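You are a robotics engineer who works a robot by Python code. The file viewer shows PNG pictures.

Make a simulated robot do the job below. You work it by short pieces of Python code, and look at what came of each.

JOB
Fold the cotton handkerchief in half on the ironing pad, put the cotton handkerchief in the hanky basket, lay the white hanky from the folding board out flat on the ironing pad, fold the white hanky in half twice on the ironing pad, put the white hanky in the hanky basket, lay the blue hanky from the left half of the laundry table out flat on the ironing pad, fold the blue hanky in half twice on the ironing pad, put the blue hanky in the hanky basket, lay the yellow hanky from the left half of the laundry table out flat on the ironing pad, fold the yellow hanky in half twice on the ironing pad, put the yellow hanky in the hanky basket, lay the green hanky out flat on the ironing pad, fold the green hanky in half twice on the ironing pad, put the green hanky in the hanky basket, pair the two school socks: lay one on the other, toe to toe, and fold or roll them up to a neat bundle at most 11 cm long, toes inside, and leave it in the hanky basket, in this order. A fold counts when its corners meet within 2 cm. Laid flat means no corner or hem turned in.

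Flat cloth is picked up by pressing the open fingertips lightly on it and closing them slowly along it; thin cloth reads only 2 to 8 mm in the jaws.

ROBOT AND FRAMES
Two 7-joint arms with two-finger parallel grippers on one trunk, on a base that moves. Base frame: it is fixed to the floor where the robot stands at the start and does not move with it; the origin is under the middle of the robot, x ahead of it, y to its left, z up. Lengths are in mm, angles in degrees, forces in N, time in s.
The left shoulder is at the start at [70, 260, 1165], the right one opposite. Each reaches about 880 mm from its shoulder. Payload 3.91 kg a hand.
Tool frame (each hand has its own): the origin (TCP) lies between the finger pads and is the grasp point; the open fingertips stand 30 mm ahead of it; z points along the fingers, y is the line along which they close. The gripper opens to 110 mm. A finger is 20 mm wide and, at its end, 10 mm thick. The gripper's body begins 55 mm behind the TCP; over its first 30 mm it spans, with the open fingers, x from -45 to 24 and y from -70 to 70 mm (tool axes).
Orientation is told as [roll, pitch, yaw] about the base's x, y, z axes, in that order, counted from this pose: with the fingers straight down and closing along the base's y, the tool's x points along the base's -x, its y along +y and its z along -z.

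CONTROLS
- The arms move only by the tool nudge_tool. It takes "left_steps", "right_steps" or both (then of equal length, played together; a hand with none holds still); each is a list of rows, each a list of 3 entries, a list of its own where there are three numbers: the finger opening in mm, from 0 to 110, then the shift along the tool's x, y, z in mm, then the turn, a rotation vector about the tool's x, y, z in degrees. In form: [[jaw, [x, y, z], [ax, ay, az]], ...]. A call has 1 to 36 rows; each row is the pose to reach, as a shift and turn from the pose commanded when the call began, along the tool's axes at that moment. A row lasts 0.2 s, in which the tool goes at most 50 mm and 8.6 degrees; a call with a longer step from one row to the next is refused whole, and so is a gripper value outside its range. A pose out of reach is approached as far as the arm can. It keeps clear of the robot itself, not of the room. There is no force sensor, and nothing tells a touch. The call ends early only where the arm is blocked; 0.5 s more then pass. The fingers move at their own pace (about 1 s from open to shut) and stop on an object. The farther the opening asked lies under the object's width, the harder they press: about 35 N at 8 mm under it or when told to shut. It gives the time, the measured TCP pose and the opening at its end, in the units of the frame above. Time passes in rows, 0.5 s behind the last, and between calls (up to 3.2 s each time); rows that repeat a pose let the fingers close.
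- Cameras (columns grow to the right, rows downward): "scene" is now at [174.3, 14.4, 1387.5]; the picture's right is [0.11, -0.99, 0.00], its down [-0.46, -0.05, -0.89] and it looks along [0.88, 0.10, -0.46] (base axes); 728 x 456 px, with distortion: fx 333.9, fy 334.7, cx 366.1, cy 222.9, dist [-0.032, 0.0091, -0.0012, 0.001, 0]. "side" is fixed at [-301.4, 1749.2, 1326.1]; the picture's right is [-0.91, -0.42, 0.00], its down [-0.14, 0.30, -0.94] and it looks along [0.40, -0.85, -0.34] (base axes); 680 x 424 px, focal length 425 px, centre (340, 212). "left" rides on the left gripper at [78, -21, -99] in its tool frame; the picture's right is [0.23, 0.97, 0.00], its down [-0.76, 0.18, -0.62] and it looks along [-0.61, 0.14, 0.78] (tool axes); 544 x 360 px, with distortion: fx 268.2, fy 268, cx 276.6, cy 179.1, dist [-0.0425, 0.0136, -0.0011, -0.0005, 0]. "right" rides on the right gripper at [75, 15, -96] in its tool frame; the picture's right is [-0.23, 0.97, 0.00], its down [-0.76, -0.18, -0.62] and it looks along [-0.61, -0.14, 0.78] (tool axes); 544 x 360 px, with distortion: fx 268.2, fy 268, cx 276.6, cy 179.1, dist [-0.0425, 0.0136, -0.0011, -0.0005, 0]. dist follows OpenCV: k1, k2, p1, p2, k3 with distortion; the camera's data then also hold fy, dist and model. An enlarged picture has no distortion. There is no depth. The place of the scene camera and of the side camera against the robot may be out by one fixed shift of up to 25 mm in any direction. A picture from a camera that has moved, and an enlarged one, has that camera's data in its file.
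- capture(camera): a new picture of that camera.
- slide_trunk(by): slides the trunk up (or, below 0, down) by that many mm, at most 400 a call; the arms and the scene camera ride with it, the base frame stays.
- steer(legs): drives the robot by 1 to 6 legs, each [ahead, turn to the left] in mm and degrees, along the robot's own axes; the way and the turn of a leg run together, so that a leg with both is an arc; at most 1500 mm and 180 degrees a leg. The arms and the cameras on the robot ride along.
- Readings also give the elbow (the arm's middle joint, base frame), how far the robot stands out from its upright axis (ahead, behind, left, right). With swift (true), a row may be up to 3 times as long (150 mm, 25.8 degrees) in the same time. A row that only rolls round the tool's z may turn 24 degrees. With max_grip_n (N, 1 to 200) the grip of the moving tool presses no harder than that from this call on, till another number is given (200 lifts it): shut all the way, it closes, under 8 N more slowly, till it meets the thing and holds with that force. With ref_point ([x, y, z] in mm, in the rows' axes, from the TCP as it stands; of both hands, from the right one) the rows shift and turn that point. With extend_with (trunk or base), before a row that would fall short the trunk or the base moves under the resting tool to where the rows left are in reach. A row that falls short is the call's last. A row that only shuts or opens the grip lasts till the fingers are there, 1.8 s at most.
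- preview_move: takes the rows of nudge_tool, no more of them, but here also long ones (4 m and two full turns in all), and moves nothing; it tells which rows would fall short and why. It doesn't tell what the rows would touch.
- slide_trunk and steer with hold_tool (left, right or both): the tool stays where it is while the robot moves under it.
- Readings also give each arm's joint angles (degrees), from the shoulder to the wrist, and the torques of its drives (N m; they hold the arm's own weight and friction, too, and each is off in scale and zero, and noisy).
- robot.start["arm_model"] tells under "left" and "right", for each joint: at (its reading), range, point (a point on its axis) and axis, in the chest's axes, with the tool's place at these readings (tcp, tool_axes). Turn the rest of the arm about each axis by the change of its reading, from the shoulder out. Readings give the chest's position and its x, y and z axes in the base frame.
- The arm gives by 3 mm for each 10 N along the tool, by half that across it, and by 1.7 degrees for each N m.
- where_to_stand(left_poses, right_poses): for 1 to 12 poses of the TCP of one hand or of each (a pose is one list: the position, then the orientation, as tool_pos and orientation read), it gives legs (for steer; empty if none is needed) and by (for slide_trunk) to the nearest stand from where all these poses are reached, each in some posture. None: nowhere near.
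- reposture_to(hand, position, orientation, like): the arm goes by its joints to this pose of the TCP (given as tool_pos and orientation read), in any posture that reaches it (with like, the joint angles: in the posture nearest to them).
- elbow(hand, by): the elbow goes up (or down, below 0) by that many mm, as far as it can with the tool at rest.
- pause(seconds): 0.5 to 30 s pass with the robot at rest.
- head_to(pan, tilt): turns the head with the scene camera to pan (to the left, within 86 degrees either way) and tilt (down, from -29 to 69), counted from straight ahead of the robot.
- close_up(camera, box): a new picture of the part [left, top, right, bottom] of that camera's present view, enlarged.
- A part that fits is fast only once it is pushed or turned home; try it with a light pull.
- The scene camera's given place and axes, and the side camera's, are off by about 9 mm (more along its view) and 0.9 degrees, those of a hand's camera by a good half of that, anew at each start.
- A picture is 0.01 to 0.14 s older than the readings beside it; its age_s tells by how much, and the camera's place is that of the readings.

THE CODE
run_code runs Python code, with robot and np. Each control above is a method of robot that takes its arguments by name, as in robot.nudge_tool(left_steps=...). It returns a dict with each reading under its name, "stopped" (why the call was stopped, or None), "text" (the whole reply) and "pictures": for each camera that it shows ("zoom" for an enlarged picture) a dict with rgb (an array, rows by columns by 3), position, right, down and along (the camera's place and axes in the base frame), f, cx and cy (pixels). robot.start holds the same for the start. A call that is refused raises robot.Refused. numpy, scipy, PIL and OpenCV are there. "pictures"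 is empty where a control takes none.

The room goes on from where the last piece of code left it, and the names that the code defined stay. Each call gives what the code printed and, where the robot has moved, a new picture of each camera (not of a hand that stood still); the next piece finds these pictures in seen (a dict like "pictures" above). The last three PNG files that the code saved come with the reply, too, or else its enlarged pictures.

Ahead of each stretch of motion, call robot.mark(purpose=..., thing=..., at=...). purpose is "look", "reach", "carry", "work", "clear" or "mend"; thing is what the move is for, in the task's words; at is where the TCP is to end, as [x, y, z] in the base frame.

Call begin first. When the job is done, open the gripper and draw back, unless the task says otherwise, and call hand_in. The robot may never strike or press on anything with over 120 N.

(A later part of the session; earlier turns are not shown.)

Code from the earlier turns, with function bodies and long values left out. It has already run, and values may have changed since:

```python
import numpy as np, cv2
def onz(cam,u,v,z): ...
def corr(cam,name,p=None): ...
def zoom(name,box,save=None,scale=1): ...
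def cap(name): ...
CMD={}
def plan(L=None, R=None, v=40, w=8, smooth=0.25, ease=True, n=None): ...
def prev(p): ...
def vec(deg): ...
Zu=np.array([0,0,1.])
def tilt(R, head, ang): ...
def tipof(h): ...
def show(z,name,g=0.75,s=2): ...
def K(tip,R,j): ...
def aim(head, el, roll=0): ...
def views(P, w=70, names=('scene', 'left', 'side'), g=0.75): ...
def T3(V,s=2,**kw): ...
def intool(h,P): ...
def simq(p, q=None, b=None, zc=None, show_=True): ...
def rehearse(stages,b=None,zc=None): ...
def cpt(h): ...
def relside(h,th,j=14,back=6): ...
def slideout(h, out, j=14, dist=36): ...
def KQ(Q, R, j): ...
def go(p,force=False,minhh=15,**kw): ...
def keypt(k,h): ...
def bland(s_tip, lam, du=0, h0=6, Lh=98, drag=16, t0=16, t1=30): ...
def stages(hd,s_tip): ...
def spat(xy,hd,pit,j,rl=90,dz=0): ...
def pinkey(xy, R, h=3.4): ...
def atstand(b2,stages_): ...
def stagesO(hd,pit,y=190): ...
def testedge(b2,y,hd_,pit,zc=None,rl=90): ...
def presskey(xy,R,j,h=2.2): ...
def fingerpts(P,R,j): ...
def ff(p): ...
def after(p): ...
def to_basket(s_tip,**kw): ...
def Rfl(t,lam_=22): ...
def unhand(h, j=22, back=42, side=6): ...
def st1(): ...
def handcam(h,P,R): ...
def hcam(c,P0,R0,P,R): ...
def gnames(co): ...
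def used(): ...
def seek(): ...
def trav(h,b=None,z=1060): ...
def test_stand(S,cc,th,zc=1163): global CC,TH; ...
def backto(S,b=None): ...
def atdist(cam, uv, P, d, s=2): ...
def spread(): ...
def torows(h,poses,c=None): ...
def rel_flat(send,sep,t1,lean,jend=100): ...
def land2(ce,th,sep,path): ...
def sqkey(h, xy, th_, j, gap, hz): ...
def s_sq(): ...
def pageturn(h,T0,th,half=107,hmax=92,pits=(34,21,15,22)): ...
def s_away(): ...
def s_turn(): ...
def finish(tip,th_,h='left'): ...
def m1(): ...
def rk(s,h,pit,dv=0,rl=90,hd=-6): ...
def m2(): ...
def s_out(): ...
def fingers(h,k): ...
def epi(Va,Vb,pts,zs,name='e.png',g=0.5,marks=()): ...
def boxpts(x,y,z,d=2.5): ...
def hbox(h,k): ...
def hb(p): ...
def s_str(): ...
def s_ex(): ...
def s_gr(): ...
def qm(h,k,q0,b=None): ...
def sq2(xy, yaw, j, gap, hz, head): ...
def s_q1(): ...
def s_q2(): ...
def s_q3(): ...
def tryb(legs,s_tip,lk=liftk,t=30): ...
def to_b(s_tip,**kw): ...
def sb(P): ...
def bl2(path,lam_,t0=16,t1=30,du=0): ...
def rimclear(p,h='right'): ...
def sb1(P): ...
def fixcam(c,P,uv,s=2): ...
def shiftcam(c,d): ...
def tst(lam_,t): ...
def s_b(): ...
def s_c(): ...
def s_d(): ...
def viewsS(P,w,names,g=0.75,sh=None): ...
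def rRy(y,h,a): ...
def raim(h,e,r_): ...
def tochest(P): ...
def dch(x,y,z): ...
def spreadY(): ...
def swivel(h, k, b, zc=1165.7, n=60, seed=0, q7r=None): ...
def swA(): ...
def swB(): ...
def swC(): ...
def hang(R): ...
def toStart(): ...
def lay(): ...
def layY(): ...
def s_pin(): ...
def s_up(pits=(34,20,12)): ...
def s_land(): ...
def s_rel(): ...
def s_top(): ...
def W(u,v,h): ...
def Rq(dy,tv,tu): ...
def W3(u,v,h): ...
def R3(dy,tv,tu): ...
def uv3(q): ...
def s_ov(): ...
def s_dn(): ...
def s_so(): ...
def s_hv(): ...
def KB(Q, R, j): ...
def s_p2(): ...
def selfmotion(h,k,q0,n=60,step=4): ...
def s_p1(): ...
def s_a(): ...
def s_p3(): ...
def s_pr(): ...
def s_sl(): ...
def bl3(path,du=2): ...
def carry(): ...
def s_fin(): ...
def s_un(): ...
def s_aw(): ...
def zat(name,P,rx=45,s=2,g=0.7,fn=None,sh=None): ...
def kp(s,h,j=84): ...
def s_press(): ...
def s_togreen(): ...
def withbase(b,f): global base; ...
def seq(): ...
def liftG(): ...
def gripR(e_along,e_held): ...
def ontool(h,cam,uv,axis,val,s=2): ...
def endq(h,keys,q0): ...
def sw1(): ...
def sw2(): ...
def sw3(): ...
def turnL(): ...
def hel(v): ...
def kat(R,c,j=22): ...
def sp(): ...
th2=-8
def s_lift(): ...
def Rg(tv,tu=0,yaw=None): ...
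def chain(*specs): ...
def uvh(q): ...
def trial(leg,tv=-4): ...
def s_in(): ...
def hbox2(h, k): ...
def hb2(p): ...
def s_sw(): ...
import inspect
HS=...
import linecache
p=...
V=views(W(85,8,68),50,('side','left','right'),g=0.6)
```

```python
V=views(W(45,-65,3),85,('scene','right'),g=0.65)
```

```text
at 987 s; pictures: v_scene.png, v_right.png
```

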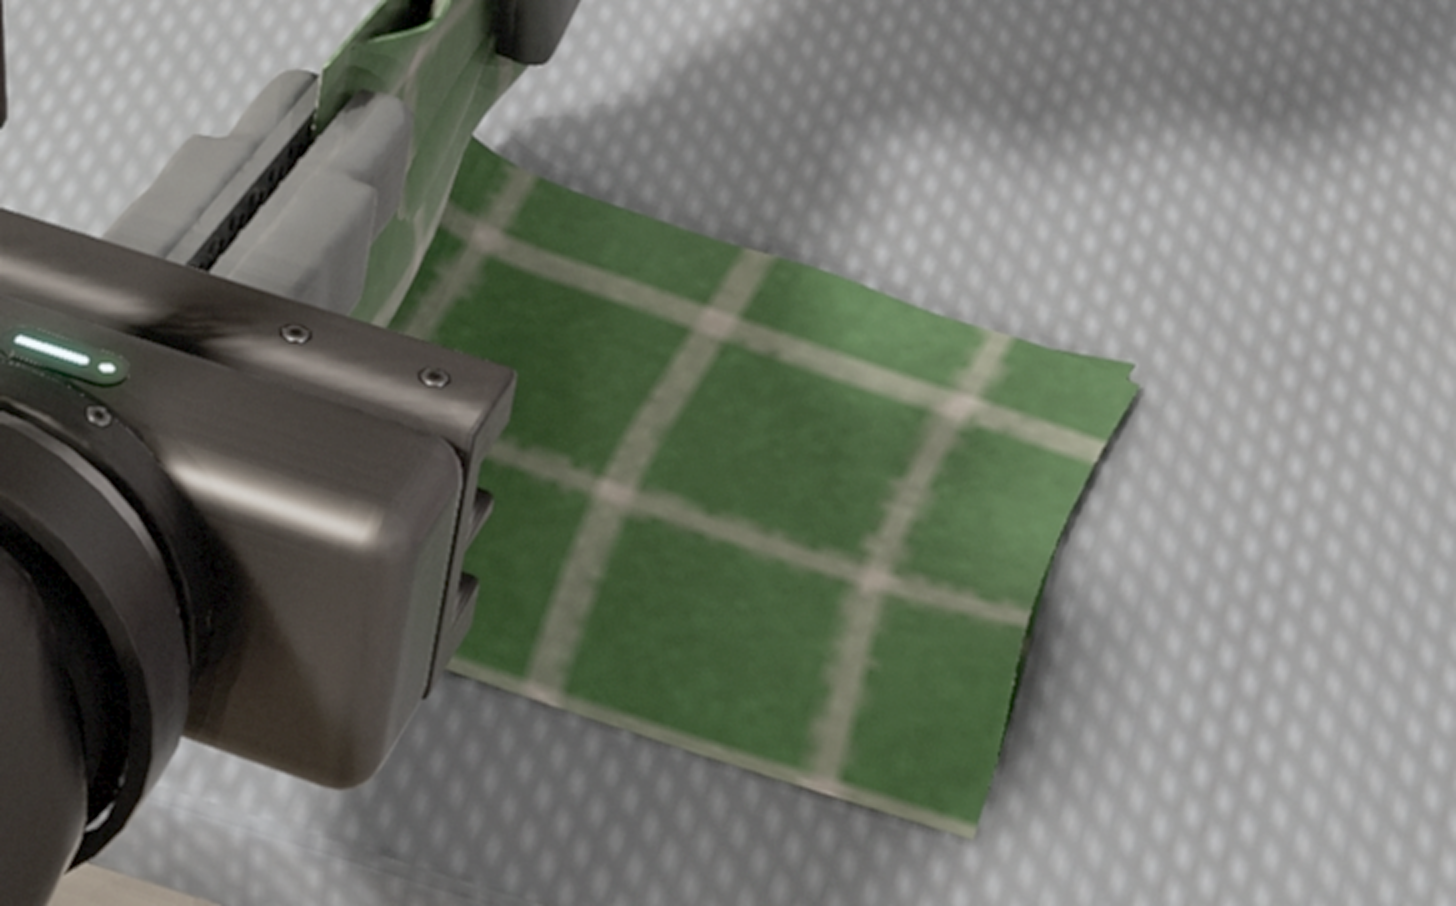

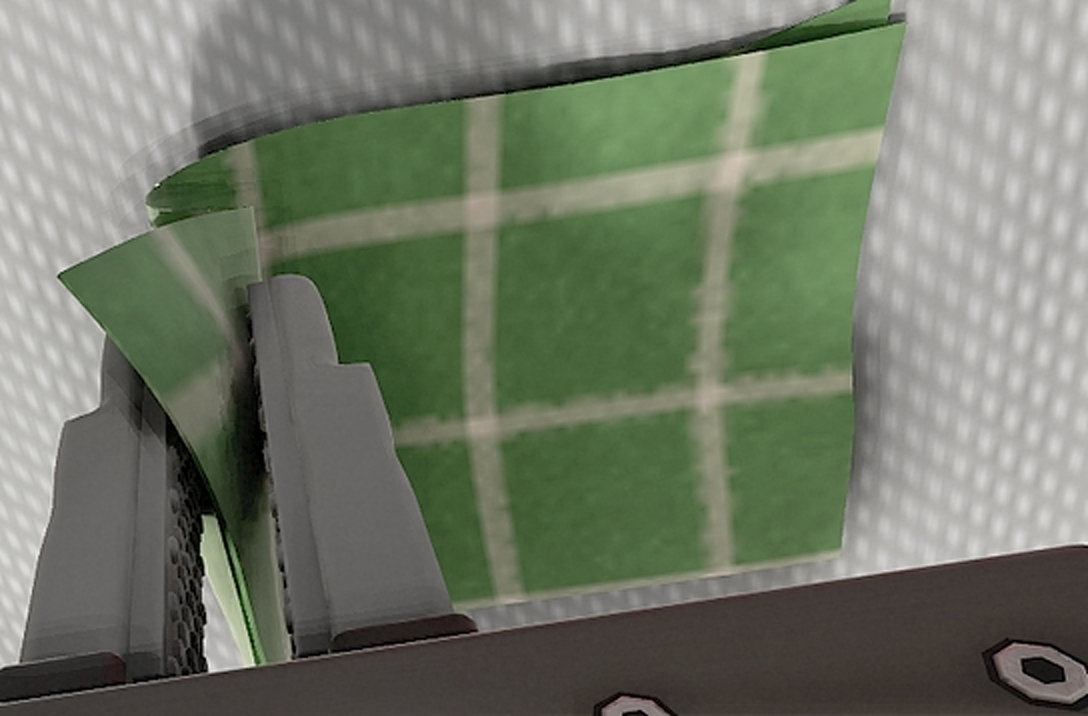

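```python
for nm,kw in [('far upper',dict(scene=(1141,386),right=(906,21))),('near',dict(scene=(975,836),right=(841,555))),('s1 near',dict(scene=(822,788),right=(722,572))),('s2 near',dict(scene=(545,697),right=(510,600))),('s1 far',dict(scene=(993,336),right=(752,53))),('s2 far',dict(scene=(756,254),right=(485,97))),('mid far',dict(scene=(524,172),right=(240,143))),('cross',dict(scene=(877,580),right=(710,398))),('cross2',dict(scene=(614,492),right=(482,428)))]:
    q,e=T3(V,**kw);print(nm,q,uvh(q),e)
print('low far',uvh(onz(V['scene'],1135/2,365/2,841)))
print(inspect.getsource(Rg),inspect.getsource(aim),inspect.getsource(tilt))
cs=cap('side');zs=views(W(40,0,65),70,('side',),g=0.65)
for k in range(505,513): print('--',k);print(HS[k][:900])
```

```text
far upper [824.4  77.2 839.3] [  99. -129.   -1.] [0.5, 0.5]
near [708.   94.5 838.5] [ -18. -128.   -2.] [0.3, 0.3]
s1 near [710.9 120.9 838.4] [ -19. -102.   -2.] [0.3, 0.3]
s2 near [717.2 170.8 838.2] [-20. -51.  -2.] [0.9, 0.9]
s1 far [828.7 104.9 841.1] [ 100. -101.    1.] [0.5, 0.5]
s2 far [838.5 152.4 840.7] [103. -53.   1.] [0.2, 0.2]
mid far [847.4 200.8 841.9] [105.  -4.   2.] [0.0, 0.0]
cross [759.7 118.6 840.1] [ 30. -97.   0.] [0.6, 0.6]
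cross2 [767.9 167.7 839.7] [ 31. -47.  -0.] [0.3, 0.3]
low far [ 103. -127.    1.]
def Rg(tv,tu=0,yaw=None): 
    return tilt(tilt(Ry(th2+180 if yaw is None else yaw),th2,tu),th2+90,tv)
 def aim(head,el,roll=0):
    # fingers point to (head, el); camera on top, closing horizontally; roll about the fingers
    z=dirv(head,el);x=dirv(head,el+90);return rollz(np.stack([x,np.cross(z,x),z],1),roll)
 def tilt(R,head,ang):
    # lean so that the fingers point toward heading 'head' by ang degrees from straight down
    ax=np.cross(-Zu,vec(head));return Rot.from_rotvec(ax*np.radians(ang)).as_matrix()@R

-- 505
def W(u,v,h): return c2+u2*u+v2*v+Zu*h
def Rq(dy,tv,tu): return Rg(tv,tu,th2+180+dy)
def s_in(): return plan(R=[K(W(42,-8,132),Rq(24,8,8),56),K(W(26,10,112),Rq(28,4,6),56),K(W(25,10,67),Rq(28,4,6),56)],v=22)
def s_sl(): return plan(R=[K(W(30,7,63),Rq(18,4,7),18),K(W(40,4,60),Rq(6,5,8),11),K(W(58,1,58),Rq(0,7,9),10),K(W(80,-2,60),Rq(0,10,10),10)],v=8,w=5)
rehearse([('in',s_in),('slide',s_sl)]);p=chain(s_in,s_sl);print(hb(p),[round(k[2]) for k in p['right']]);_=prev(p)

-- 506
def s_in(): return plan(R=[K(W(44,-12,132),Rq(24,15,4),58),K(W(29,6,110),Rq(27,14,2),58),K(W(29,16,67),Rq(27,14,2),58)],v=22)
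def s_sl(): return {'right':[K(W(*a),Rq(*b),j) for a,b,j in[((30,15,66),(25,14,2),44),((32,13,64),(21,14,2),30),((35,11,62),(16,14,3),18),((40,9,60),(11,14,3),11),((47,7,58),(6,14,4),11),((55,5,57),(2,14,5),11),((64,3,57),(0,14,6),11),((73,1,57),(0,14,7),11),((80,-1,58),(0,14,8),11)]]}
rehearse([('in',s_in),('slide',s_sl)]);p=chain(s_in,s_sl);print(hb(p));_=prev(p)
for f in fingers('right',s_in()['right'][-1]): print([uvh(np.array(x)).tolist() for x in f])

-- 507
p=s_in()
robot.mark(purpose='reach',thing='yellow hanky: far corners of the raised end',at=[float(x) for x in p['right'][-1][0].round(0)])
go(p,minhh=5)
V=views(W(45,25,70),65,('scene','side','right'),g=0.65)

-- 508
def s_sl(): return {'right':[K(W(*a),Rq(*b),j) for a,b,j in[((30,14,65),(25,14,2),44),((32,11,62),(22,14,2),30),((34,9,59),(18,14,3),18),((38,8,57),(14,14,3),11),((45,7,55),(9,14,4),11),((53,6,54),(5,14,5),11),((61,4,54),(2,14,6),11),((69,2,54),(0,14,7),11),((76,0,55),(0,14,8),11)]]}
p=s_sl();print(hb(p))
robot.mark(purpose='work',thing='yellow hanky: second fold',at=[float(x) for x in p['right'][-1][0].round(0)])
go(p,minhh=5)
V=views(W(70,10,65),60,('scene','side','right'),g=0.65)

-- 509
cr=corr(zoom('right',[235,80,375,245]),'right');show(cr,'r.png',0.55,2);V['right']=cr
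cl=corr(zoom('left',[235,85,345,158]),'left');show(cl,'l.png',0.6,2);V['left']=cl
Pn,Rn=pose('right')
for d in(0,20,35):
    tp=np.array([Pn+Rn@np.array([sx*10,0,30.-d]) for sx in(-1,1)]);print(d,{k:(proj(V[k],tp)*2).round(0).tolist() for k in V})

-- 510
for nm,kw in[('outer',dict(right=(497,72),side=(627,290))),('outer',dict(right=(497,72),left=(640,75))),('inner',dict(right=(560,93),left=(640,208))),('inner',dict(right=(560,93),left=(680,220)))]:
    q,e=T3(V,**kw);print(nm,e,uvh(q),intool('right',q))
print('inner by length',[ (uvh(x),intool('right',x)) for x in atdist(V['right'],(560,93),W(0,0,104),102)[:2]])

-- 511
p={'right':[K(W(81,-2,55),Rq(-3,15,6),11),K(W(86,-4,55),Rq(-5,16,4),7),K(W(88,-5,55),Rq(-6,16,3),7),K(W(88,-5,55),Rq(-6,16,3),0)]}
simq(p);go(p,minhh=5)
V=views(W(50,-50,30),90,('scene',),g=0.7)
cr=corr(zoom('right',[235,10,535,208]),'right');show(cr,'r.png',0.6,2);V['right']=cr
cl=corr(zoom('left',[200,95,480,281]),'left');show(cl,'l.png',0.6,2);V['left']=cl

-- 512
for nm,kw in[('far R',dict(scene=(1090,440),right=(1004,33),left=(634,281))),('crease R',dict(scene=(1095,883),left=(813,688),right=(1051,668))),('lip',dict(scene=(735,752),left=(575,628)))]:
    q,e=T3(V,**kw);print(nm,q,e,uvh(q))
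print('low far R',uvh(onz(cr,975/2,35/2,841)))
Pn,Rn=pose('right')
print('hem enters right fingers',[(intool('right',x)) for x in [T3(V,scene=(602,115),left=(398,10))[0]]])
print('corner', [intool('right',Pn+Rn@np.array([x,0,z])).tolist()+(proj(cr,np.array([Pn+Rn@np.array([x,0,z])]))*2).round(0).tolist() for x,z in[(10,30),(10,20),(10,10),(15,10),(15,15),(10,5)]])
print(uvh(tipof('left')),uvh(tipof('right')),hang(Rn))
at 987 s; pictures: v_side.png
```

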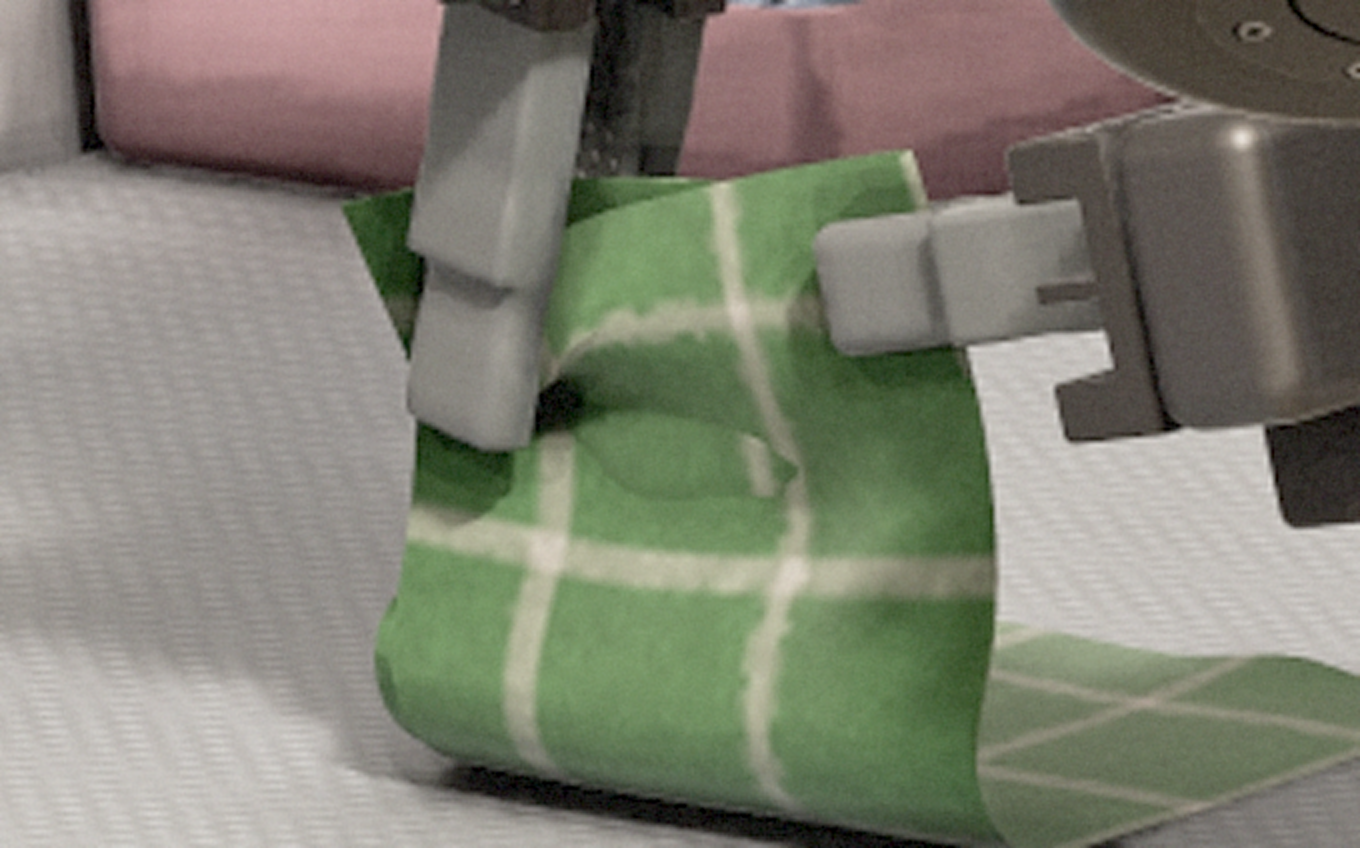

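```python
th3=th2-1;u3=vec(th3);v3=vec(th3+90);CF=W(101,-128.5,0)
print(uv3(tipof('left')),uv3(tipof('right')),intool('right',W(104,13,100)))
def s_ov(): return plan(L=[K(W3(-102,80,80),aim(th2+2,-21,36),0),K(W3(-102,32,48),aim(th2+4,-32,70),0)],R=[K(W3(-21,92,58),R3(0,22,15),7),K(W3(-21,58,40),R3(0,38,17),7)],v=16,w=7)
def s_dn(): return plan(L=[K(W3(-102,18,28),aim(th2+5,-38,85),0),K(W3(-102,14,17),aim(th2+5,-41,90),0)],R=[K(W3(-21,46,26),R3(0,42,18),7),K(W3(-21,42,16),R3(0,44,18),7)],v=12,w=6)
rehearse([('over',s_ov),('down',s_dn)]);p=chain(s_ov,s_dn);print(hb2(p),[round(np.linalg.norm(a[0]+30*a[1][:,2]-b[0]-30*b[1][:,2])) for a,b in zip(p['left'],p['right'])],[k[2] for k in p['right']]);_=prev(p)
print([hbox2(h,p[h][-1])[:,2].min().round(1) for h in p])
```

```text
[-103.   126.5   95.9] [-23.3 130.1  64. ] [ 30.9 -14.1   0.9]
over 12 rows, hh 30
left {'wall': 559, 'back': 549, 'shelf': 486, 'top': 50, 'err': 0} end q [  63.    2.  -76.   98.  -50.  -77. -132.] elbow [462. 416. 996.]
right {'wall': 225, 'back': 355, 'shelf': 302, 'top': 47, 'err': 0} end q [  96.   31. -114.   95.  -31.  -13.    1.] elbow [ 642. -232. 1188.]
   left margin [86, 25, 23, 35, 34, 38, 40] err 0.2
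   right margin [66, 17, 23, 49, 23, 96, 166] err 0.1
down 5 rows, hh 16
left {'wall': 527, 'back': 535, 'shelf': 501, 'top': 46, 'err': 0} end q [  61.   -5.  -70.   88.  -69.  -74. -142.] elbow [465. 370. 989.]
right {'wall': 191, 'back': 375, 'shelf': 347, 'top': 12, 'err': 0} end q [  91.   36. -114.   97.  -21.  -16.   -5.] elbow [ 635. -265. 1155.]
   left margin [108, 18, 72, 47, 15, 39, 30] err 0.3
   right margin [74, 55, 33, 47, 54, 99, 167] err 0.4
nearest at end [ -17. -140.  126.] [  -6. -139.  129.]
[40.1, 41.0, 41.2, 41.3, 41.4, 39.8, 37.8, 34.6, 29.5, 24.9, 21.9, 20.6, 19.2, 16.8, 15.2, 12.5, 10.9] [86, 85, 85, 85, 85, 85, 85, 85, 85, 85, 85, 85, 85, 86, 86, 86, 86] [11, 11, 11, 11, 11, np.float64(7.0), np.float64(7.0), np.float64(7.0), np.float64(7.0), np.float64(7.0), np.float64(7.0), 7, 7, 7, 7, 7, 7]
17 rows; every row is in reach
[np.float64(844.4), np.float64(848.6)]
at 987 s; pictures: scene, side
```

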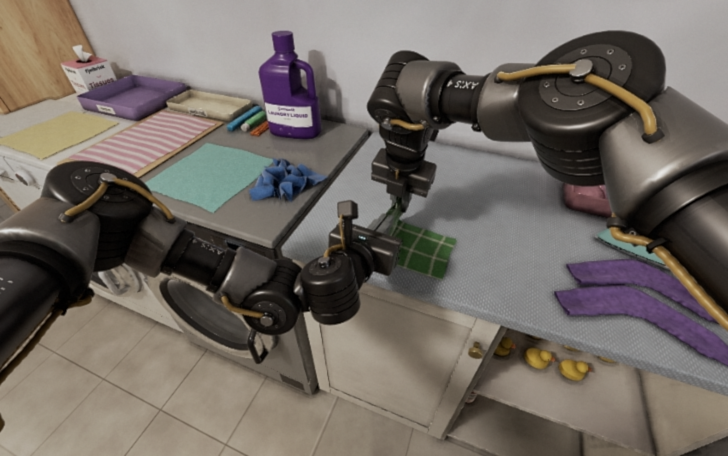

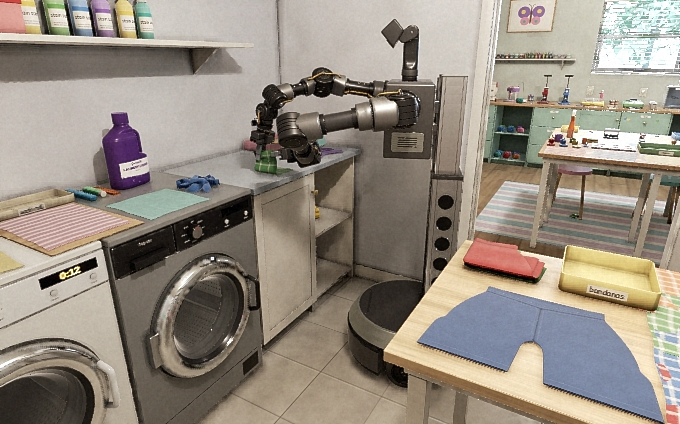

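```python
def s_ov():
    p=plan(L=[K(W3(-102,80,80),aim(th2+2,-21,36),0),K(W3(-102,32,48),aim(th2+4,-32,70),0)],R=[K(W3(-21,92,58),R3(0,22,14),7),K(W3(-21,58,40),R3(0,38,15),7)],v=16,w=7)
    p['right']=[(a,b,7) for a,b,c in p['right']];return p
def s_dn(): return plan(L=[K(W3(-102,18,28),aim(th2+5,-38,85),0),K(W3(-102,14,17),aim(th2+5,-41,90),0)],R=[K(W3(-21,46,26),R3(0,42,15),7),K(W3(-21,42,16),R3(0,44,15),7)],v=12,w=6)
p=chain(s_ov,s_dn);print(hb2(p))
p=s_ov()
robot.mark(purpose='work',thing='green hanky: second fold',at=[float(x) for x in p['left'][-1][0].round(0)])
go(p,minhh=10)
V=views(W3(-40,55,30),75,('scene','side','right'),g=0.65)
```

```text
nearest at end [ -17. -140.  126.] [   0. -143.  132.]
[40.3, 41.4, 41.9, 42.3, 42.7, 41.6, 40.0, 38.3, 35.0, 31.2, 28.8, 27.8, 27.0, 25.9, 23.6, 19.7, 18.0]
left {'wall': 559, 'back': 549, 'shelf': 486, 'top': 50, 'err': 0} end q [  63.    2.  -76.   98.  -50.  -77. -132.] elbow [462. 416. 996.]
right {'wall': 224, 'back': 355, 'shelf': 301, 'top': 48, 'err': 0} end q [  96.   31. -113.   93.  -31.  -10.   -0.] elbow [ 642. -233. 1187.]
12 rows; every row is in reach
left [705.2 127.  903.9] [-56.2, 17.1, 96.9] gap 2.2 err [ 0.2 -0.   0. ] 0.3 q [63, 2, -76, 98, -51, -77, -132] tq [22.37, -4.27, 7.77, 4.0] elb [462.0, 416.0, 995.0]
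right [804.  121.3 903.5] [-38.8, 11.9, 161.6] gap 6.4 err [-0.  -0.6  0.7] 0.2 q [96, 31, -113, 94, -32, -10, 0] tq [23.11, -1.26, 7.93, -1.84] elb [642.0, -234.0, 1186.0]
t 989.6 chest [132.5, 71.6, 1162.6]
at 990 s; pictures: scene, right, left, side, v_scene.png, v_side.png, v_right.png
```

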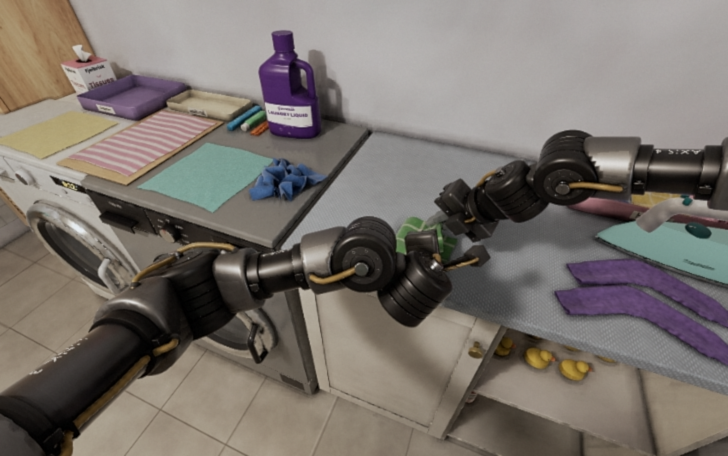

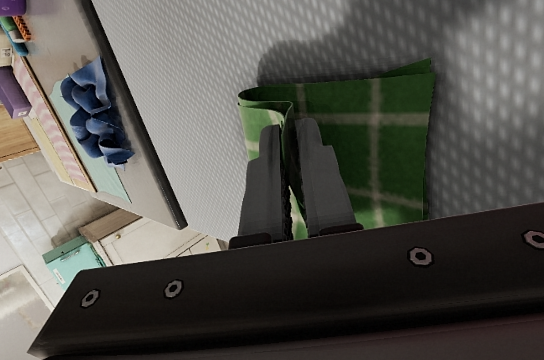

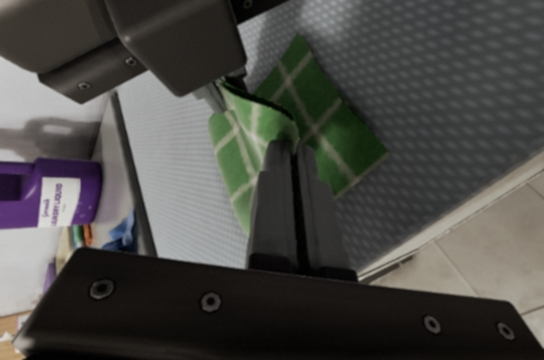

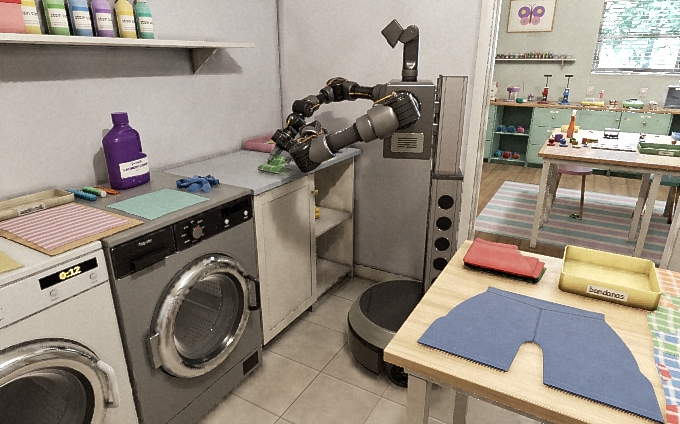

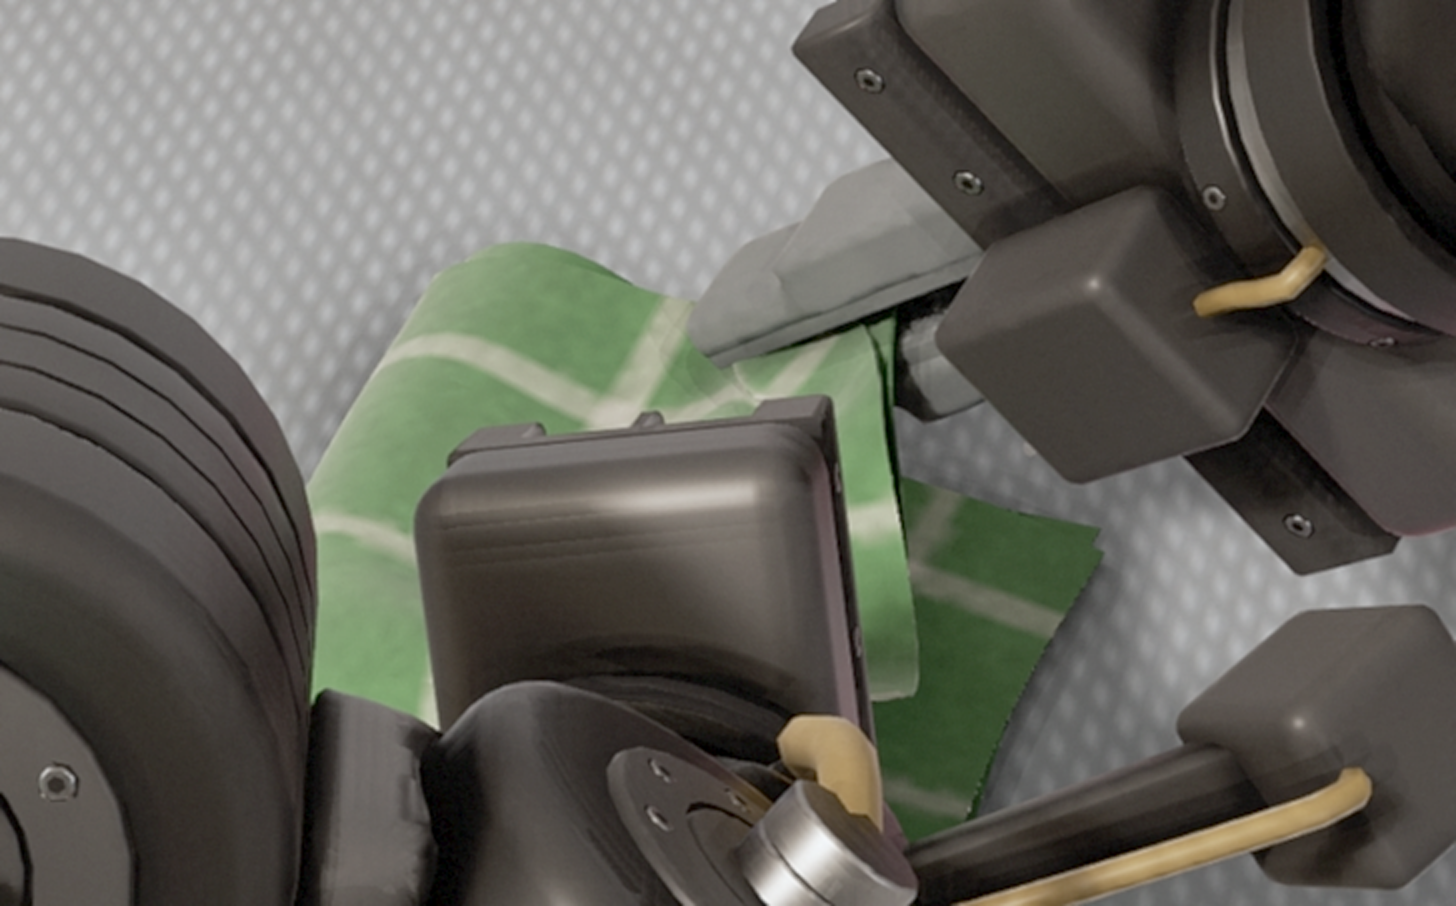

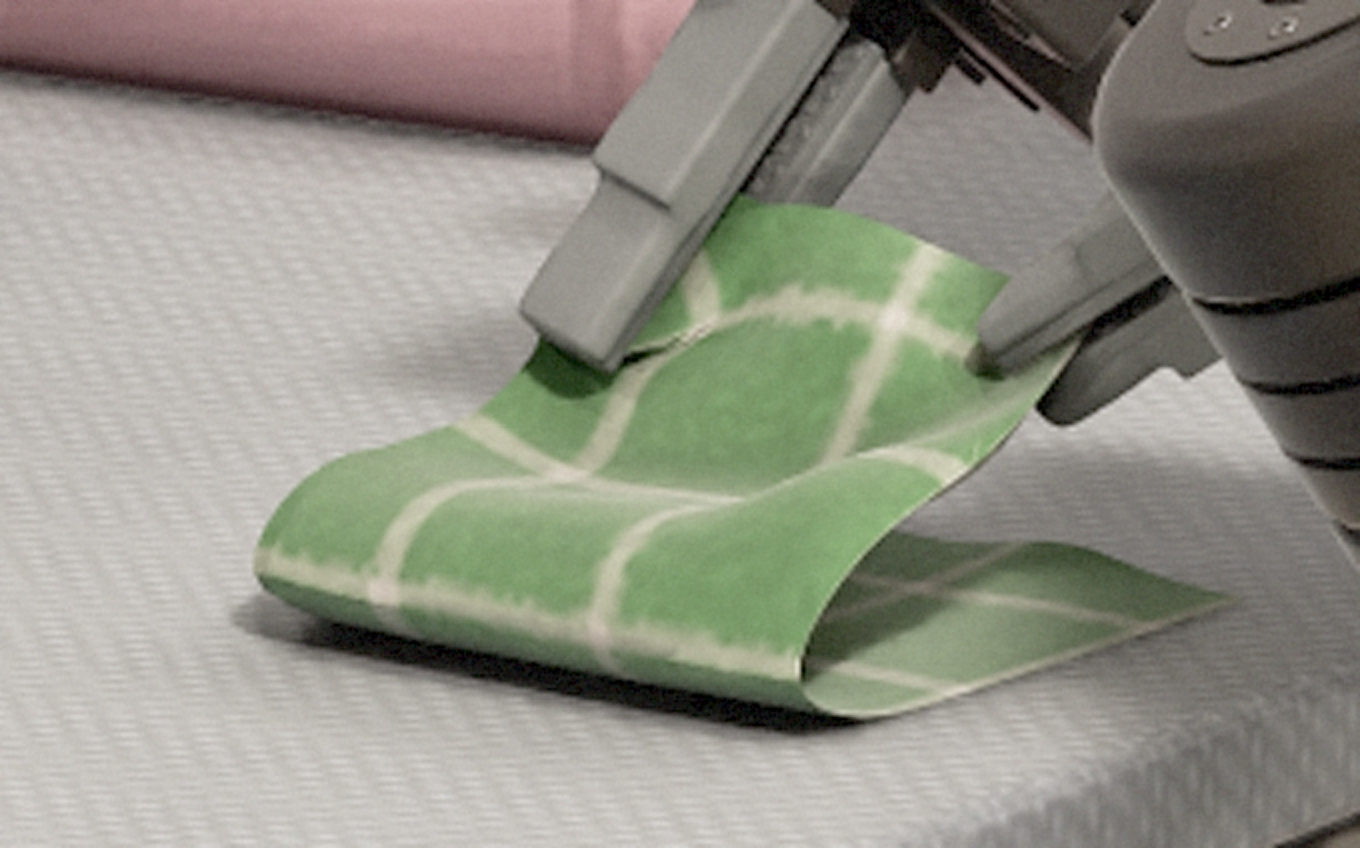

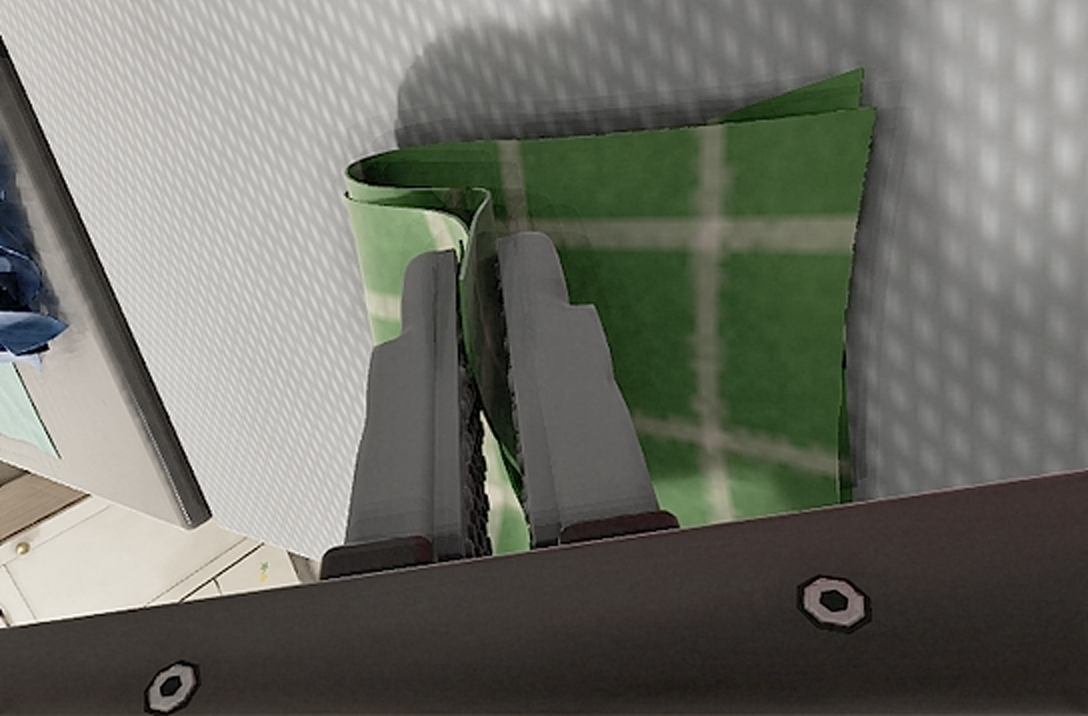

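```python
cr=corr(zoom('right',[245,90,365,169]),'right');show(cr,'r.png',0.45,2)
cr2=corr(zoom('right',[235,150,375,243]),'right');show(cr2,'r2.png',0.45,2)
cl=corr(zoom('left',[180,60,320,153]),'left');show(cl,'l.png',0.5,2)
print('far',uv3(T3(V,scene=(1104,552),right=(876,109))[0]),uv3(T3(V,scene=(1101,528),right=(864,68))[0]))
```

```text
far [-2.2 -1.8  0. ] [ 4.4  0.2 -1. ]
at 990 s; pictures: r.png, r2.png, l.png
```

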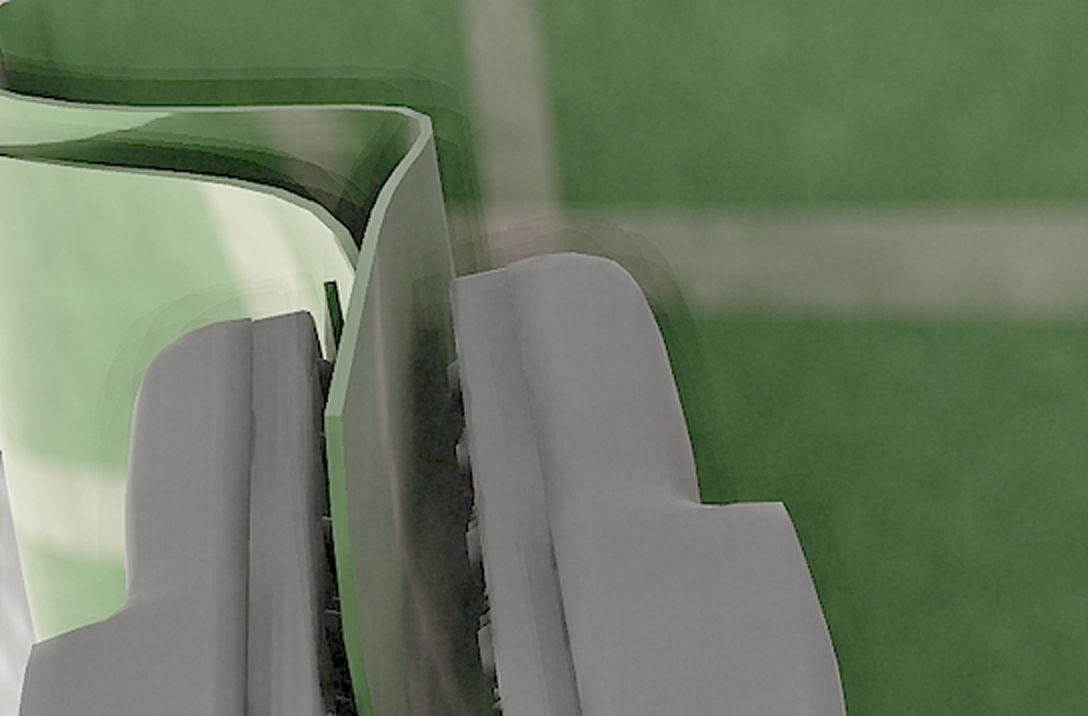

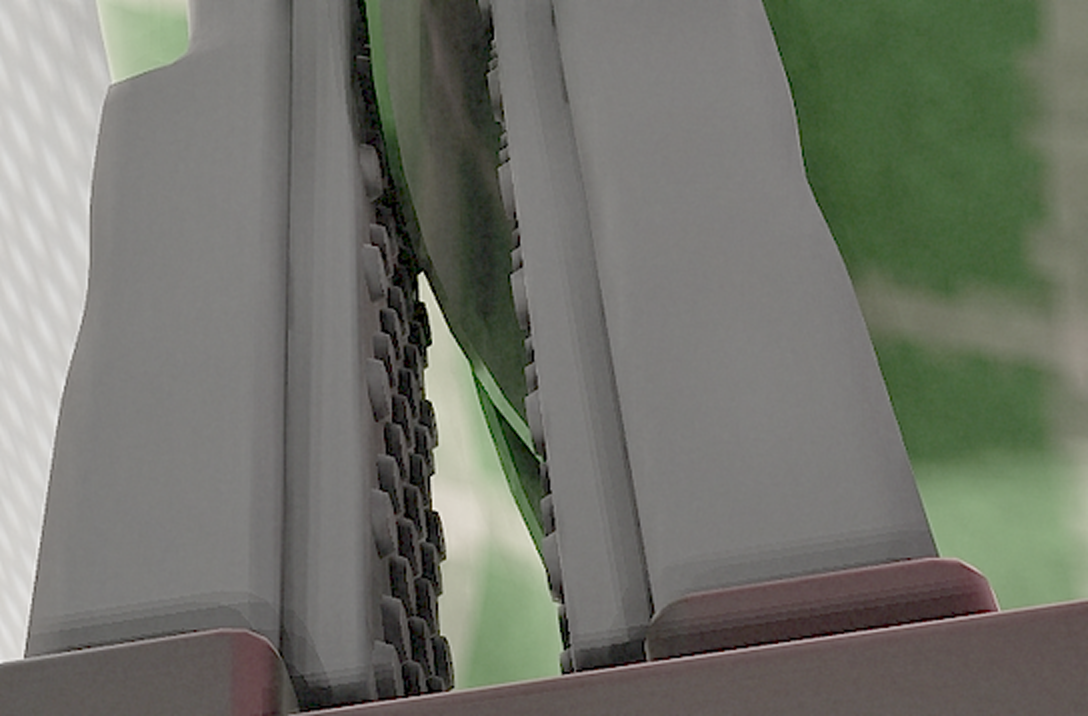

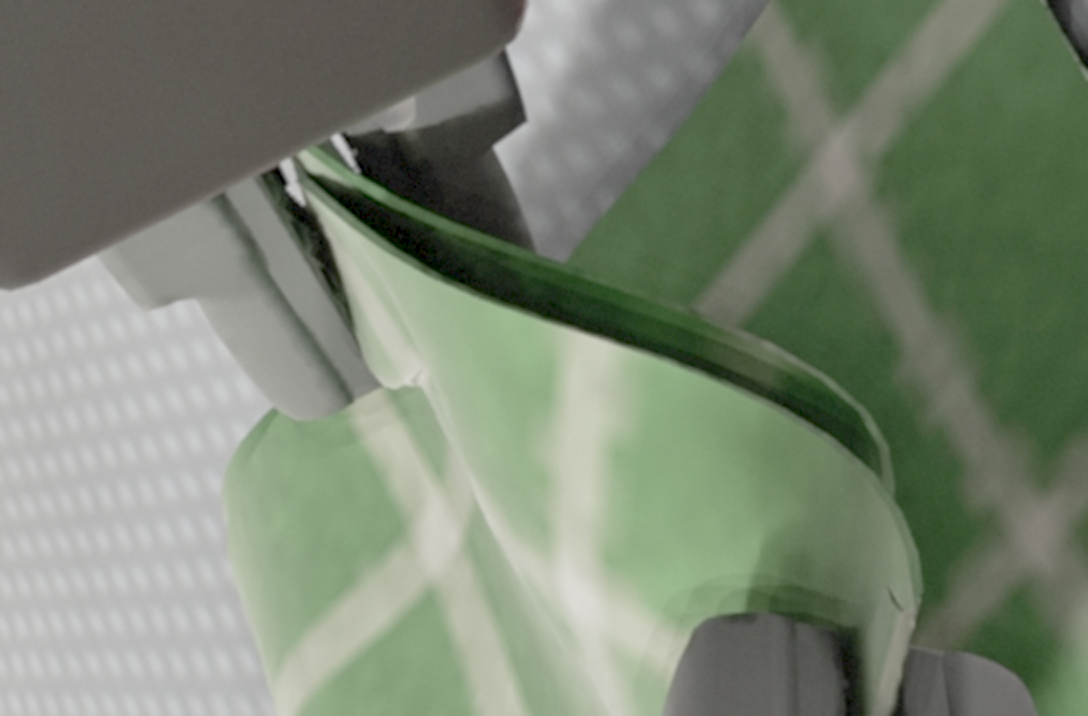

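```python
def s_op():
    P,R=CMD['right'];n=R[:,1]*np.sign(R[2,1]);P1=P+n*4.5
    return {'right':[(P1,R,16),(P1-v3*3+Zu*0.5,R,16)]}
p=chain(s_dn,s_op);print(hb2(p))
go(p,minhh=5)
V=views(W3(-25,40,20),55,('scene','side','right'),g=0.6)
```

```text
nearest at end [ -17. -140.  126.] [  -0. -147.  131.]
[27.0, 25.9, 23.6, 19.7, 18.0, 17.8, 18.7]
right {'wall': 188, 'back': 369, 'shelf': 341, 'top': 14, 'err': 0} end q [  91.   36. -113.   96.  -23.  -11.   -6.] elbow [ 634. -267. 1155.]
left {'wall': 527, 'back': 535, 'shelf': 500, 'top': 46, 'err': 0} end q [  61.   -5.  -70.   88.  -70.  -74. -141.] elbow [466. 369. 989.]
7 rows; every row is in reach
left [705.  108.9 876.6] [-49.0, 0.3, 87.1] gap 2.2 err [ 0.   0.2 -0.1] 0.3 q [61, -5, -69, 88, -69, -74, -142] tq [22.11, -4.78, 6.92, 4.27] elb [465.0, 370.0, 989.0]
right [801.2 103.7 880.3] [-44.8, 10.9, 160.4] gap 16.4 err [ 0.  -0.3 -0.2] 0.3 q [91, 36, -113, 96, -22, -12, -6] tq [22.44, -1.04, 8.09, -0.71] elb [634.0, -266.0, 1157.0]
t 991.9 chest [132.6, 71.4, 1163.4]
at 992 s; pictures: scene, right, left, side, v_scene.png, v_side.png, v_right.png
```

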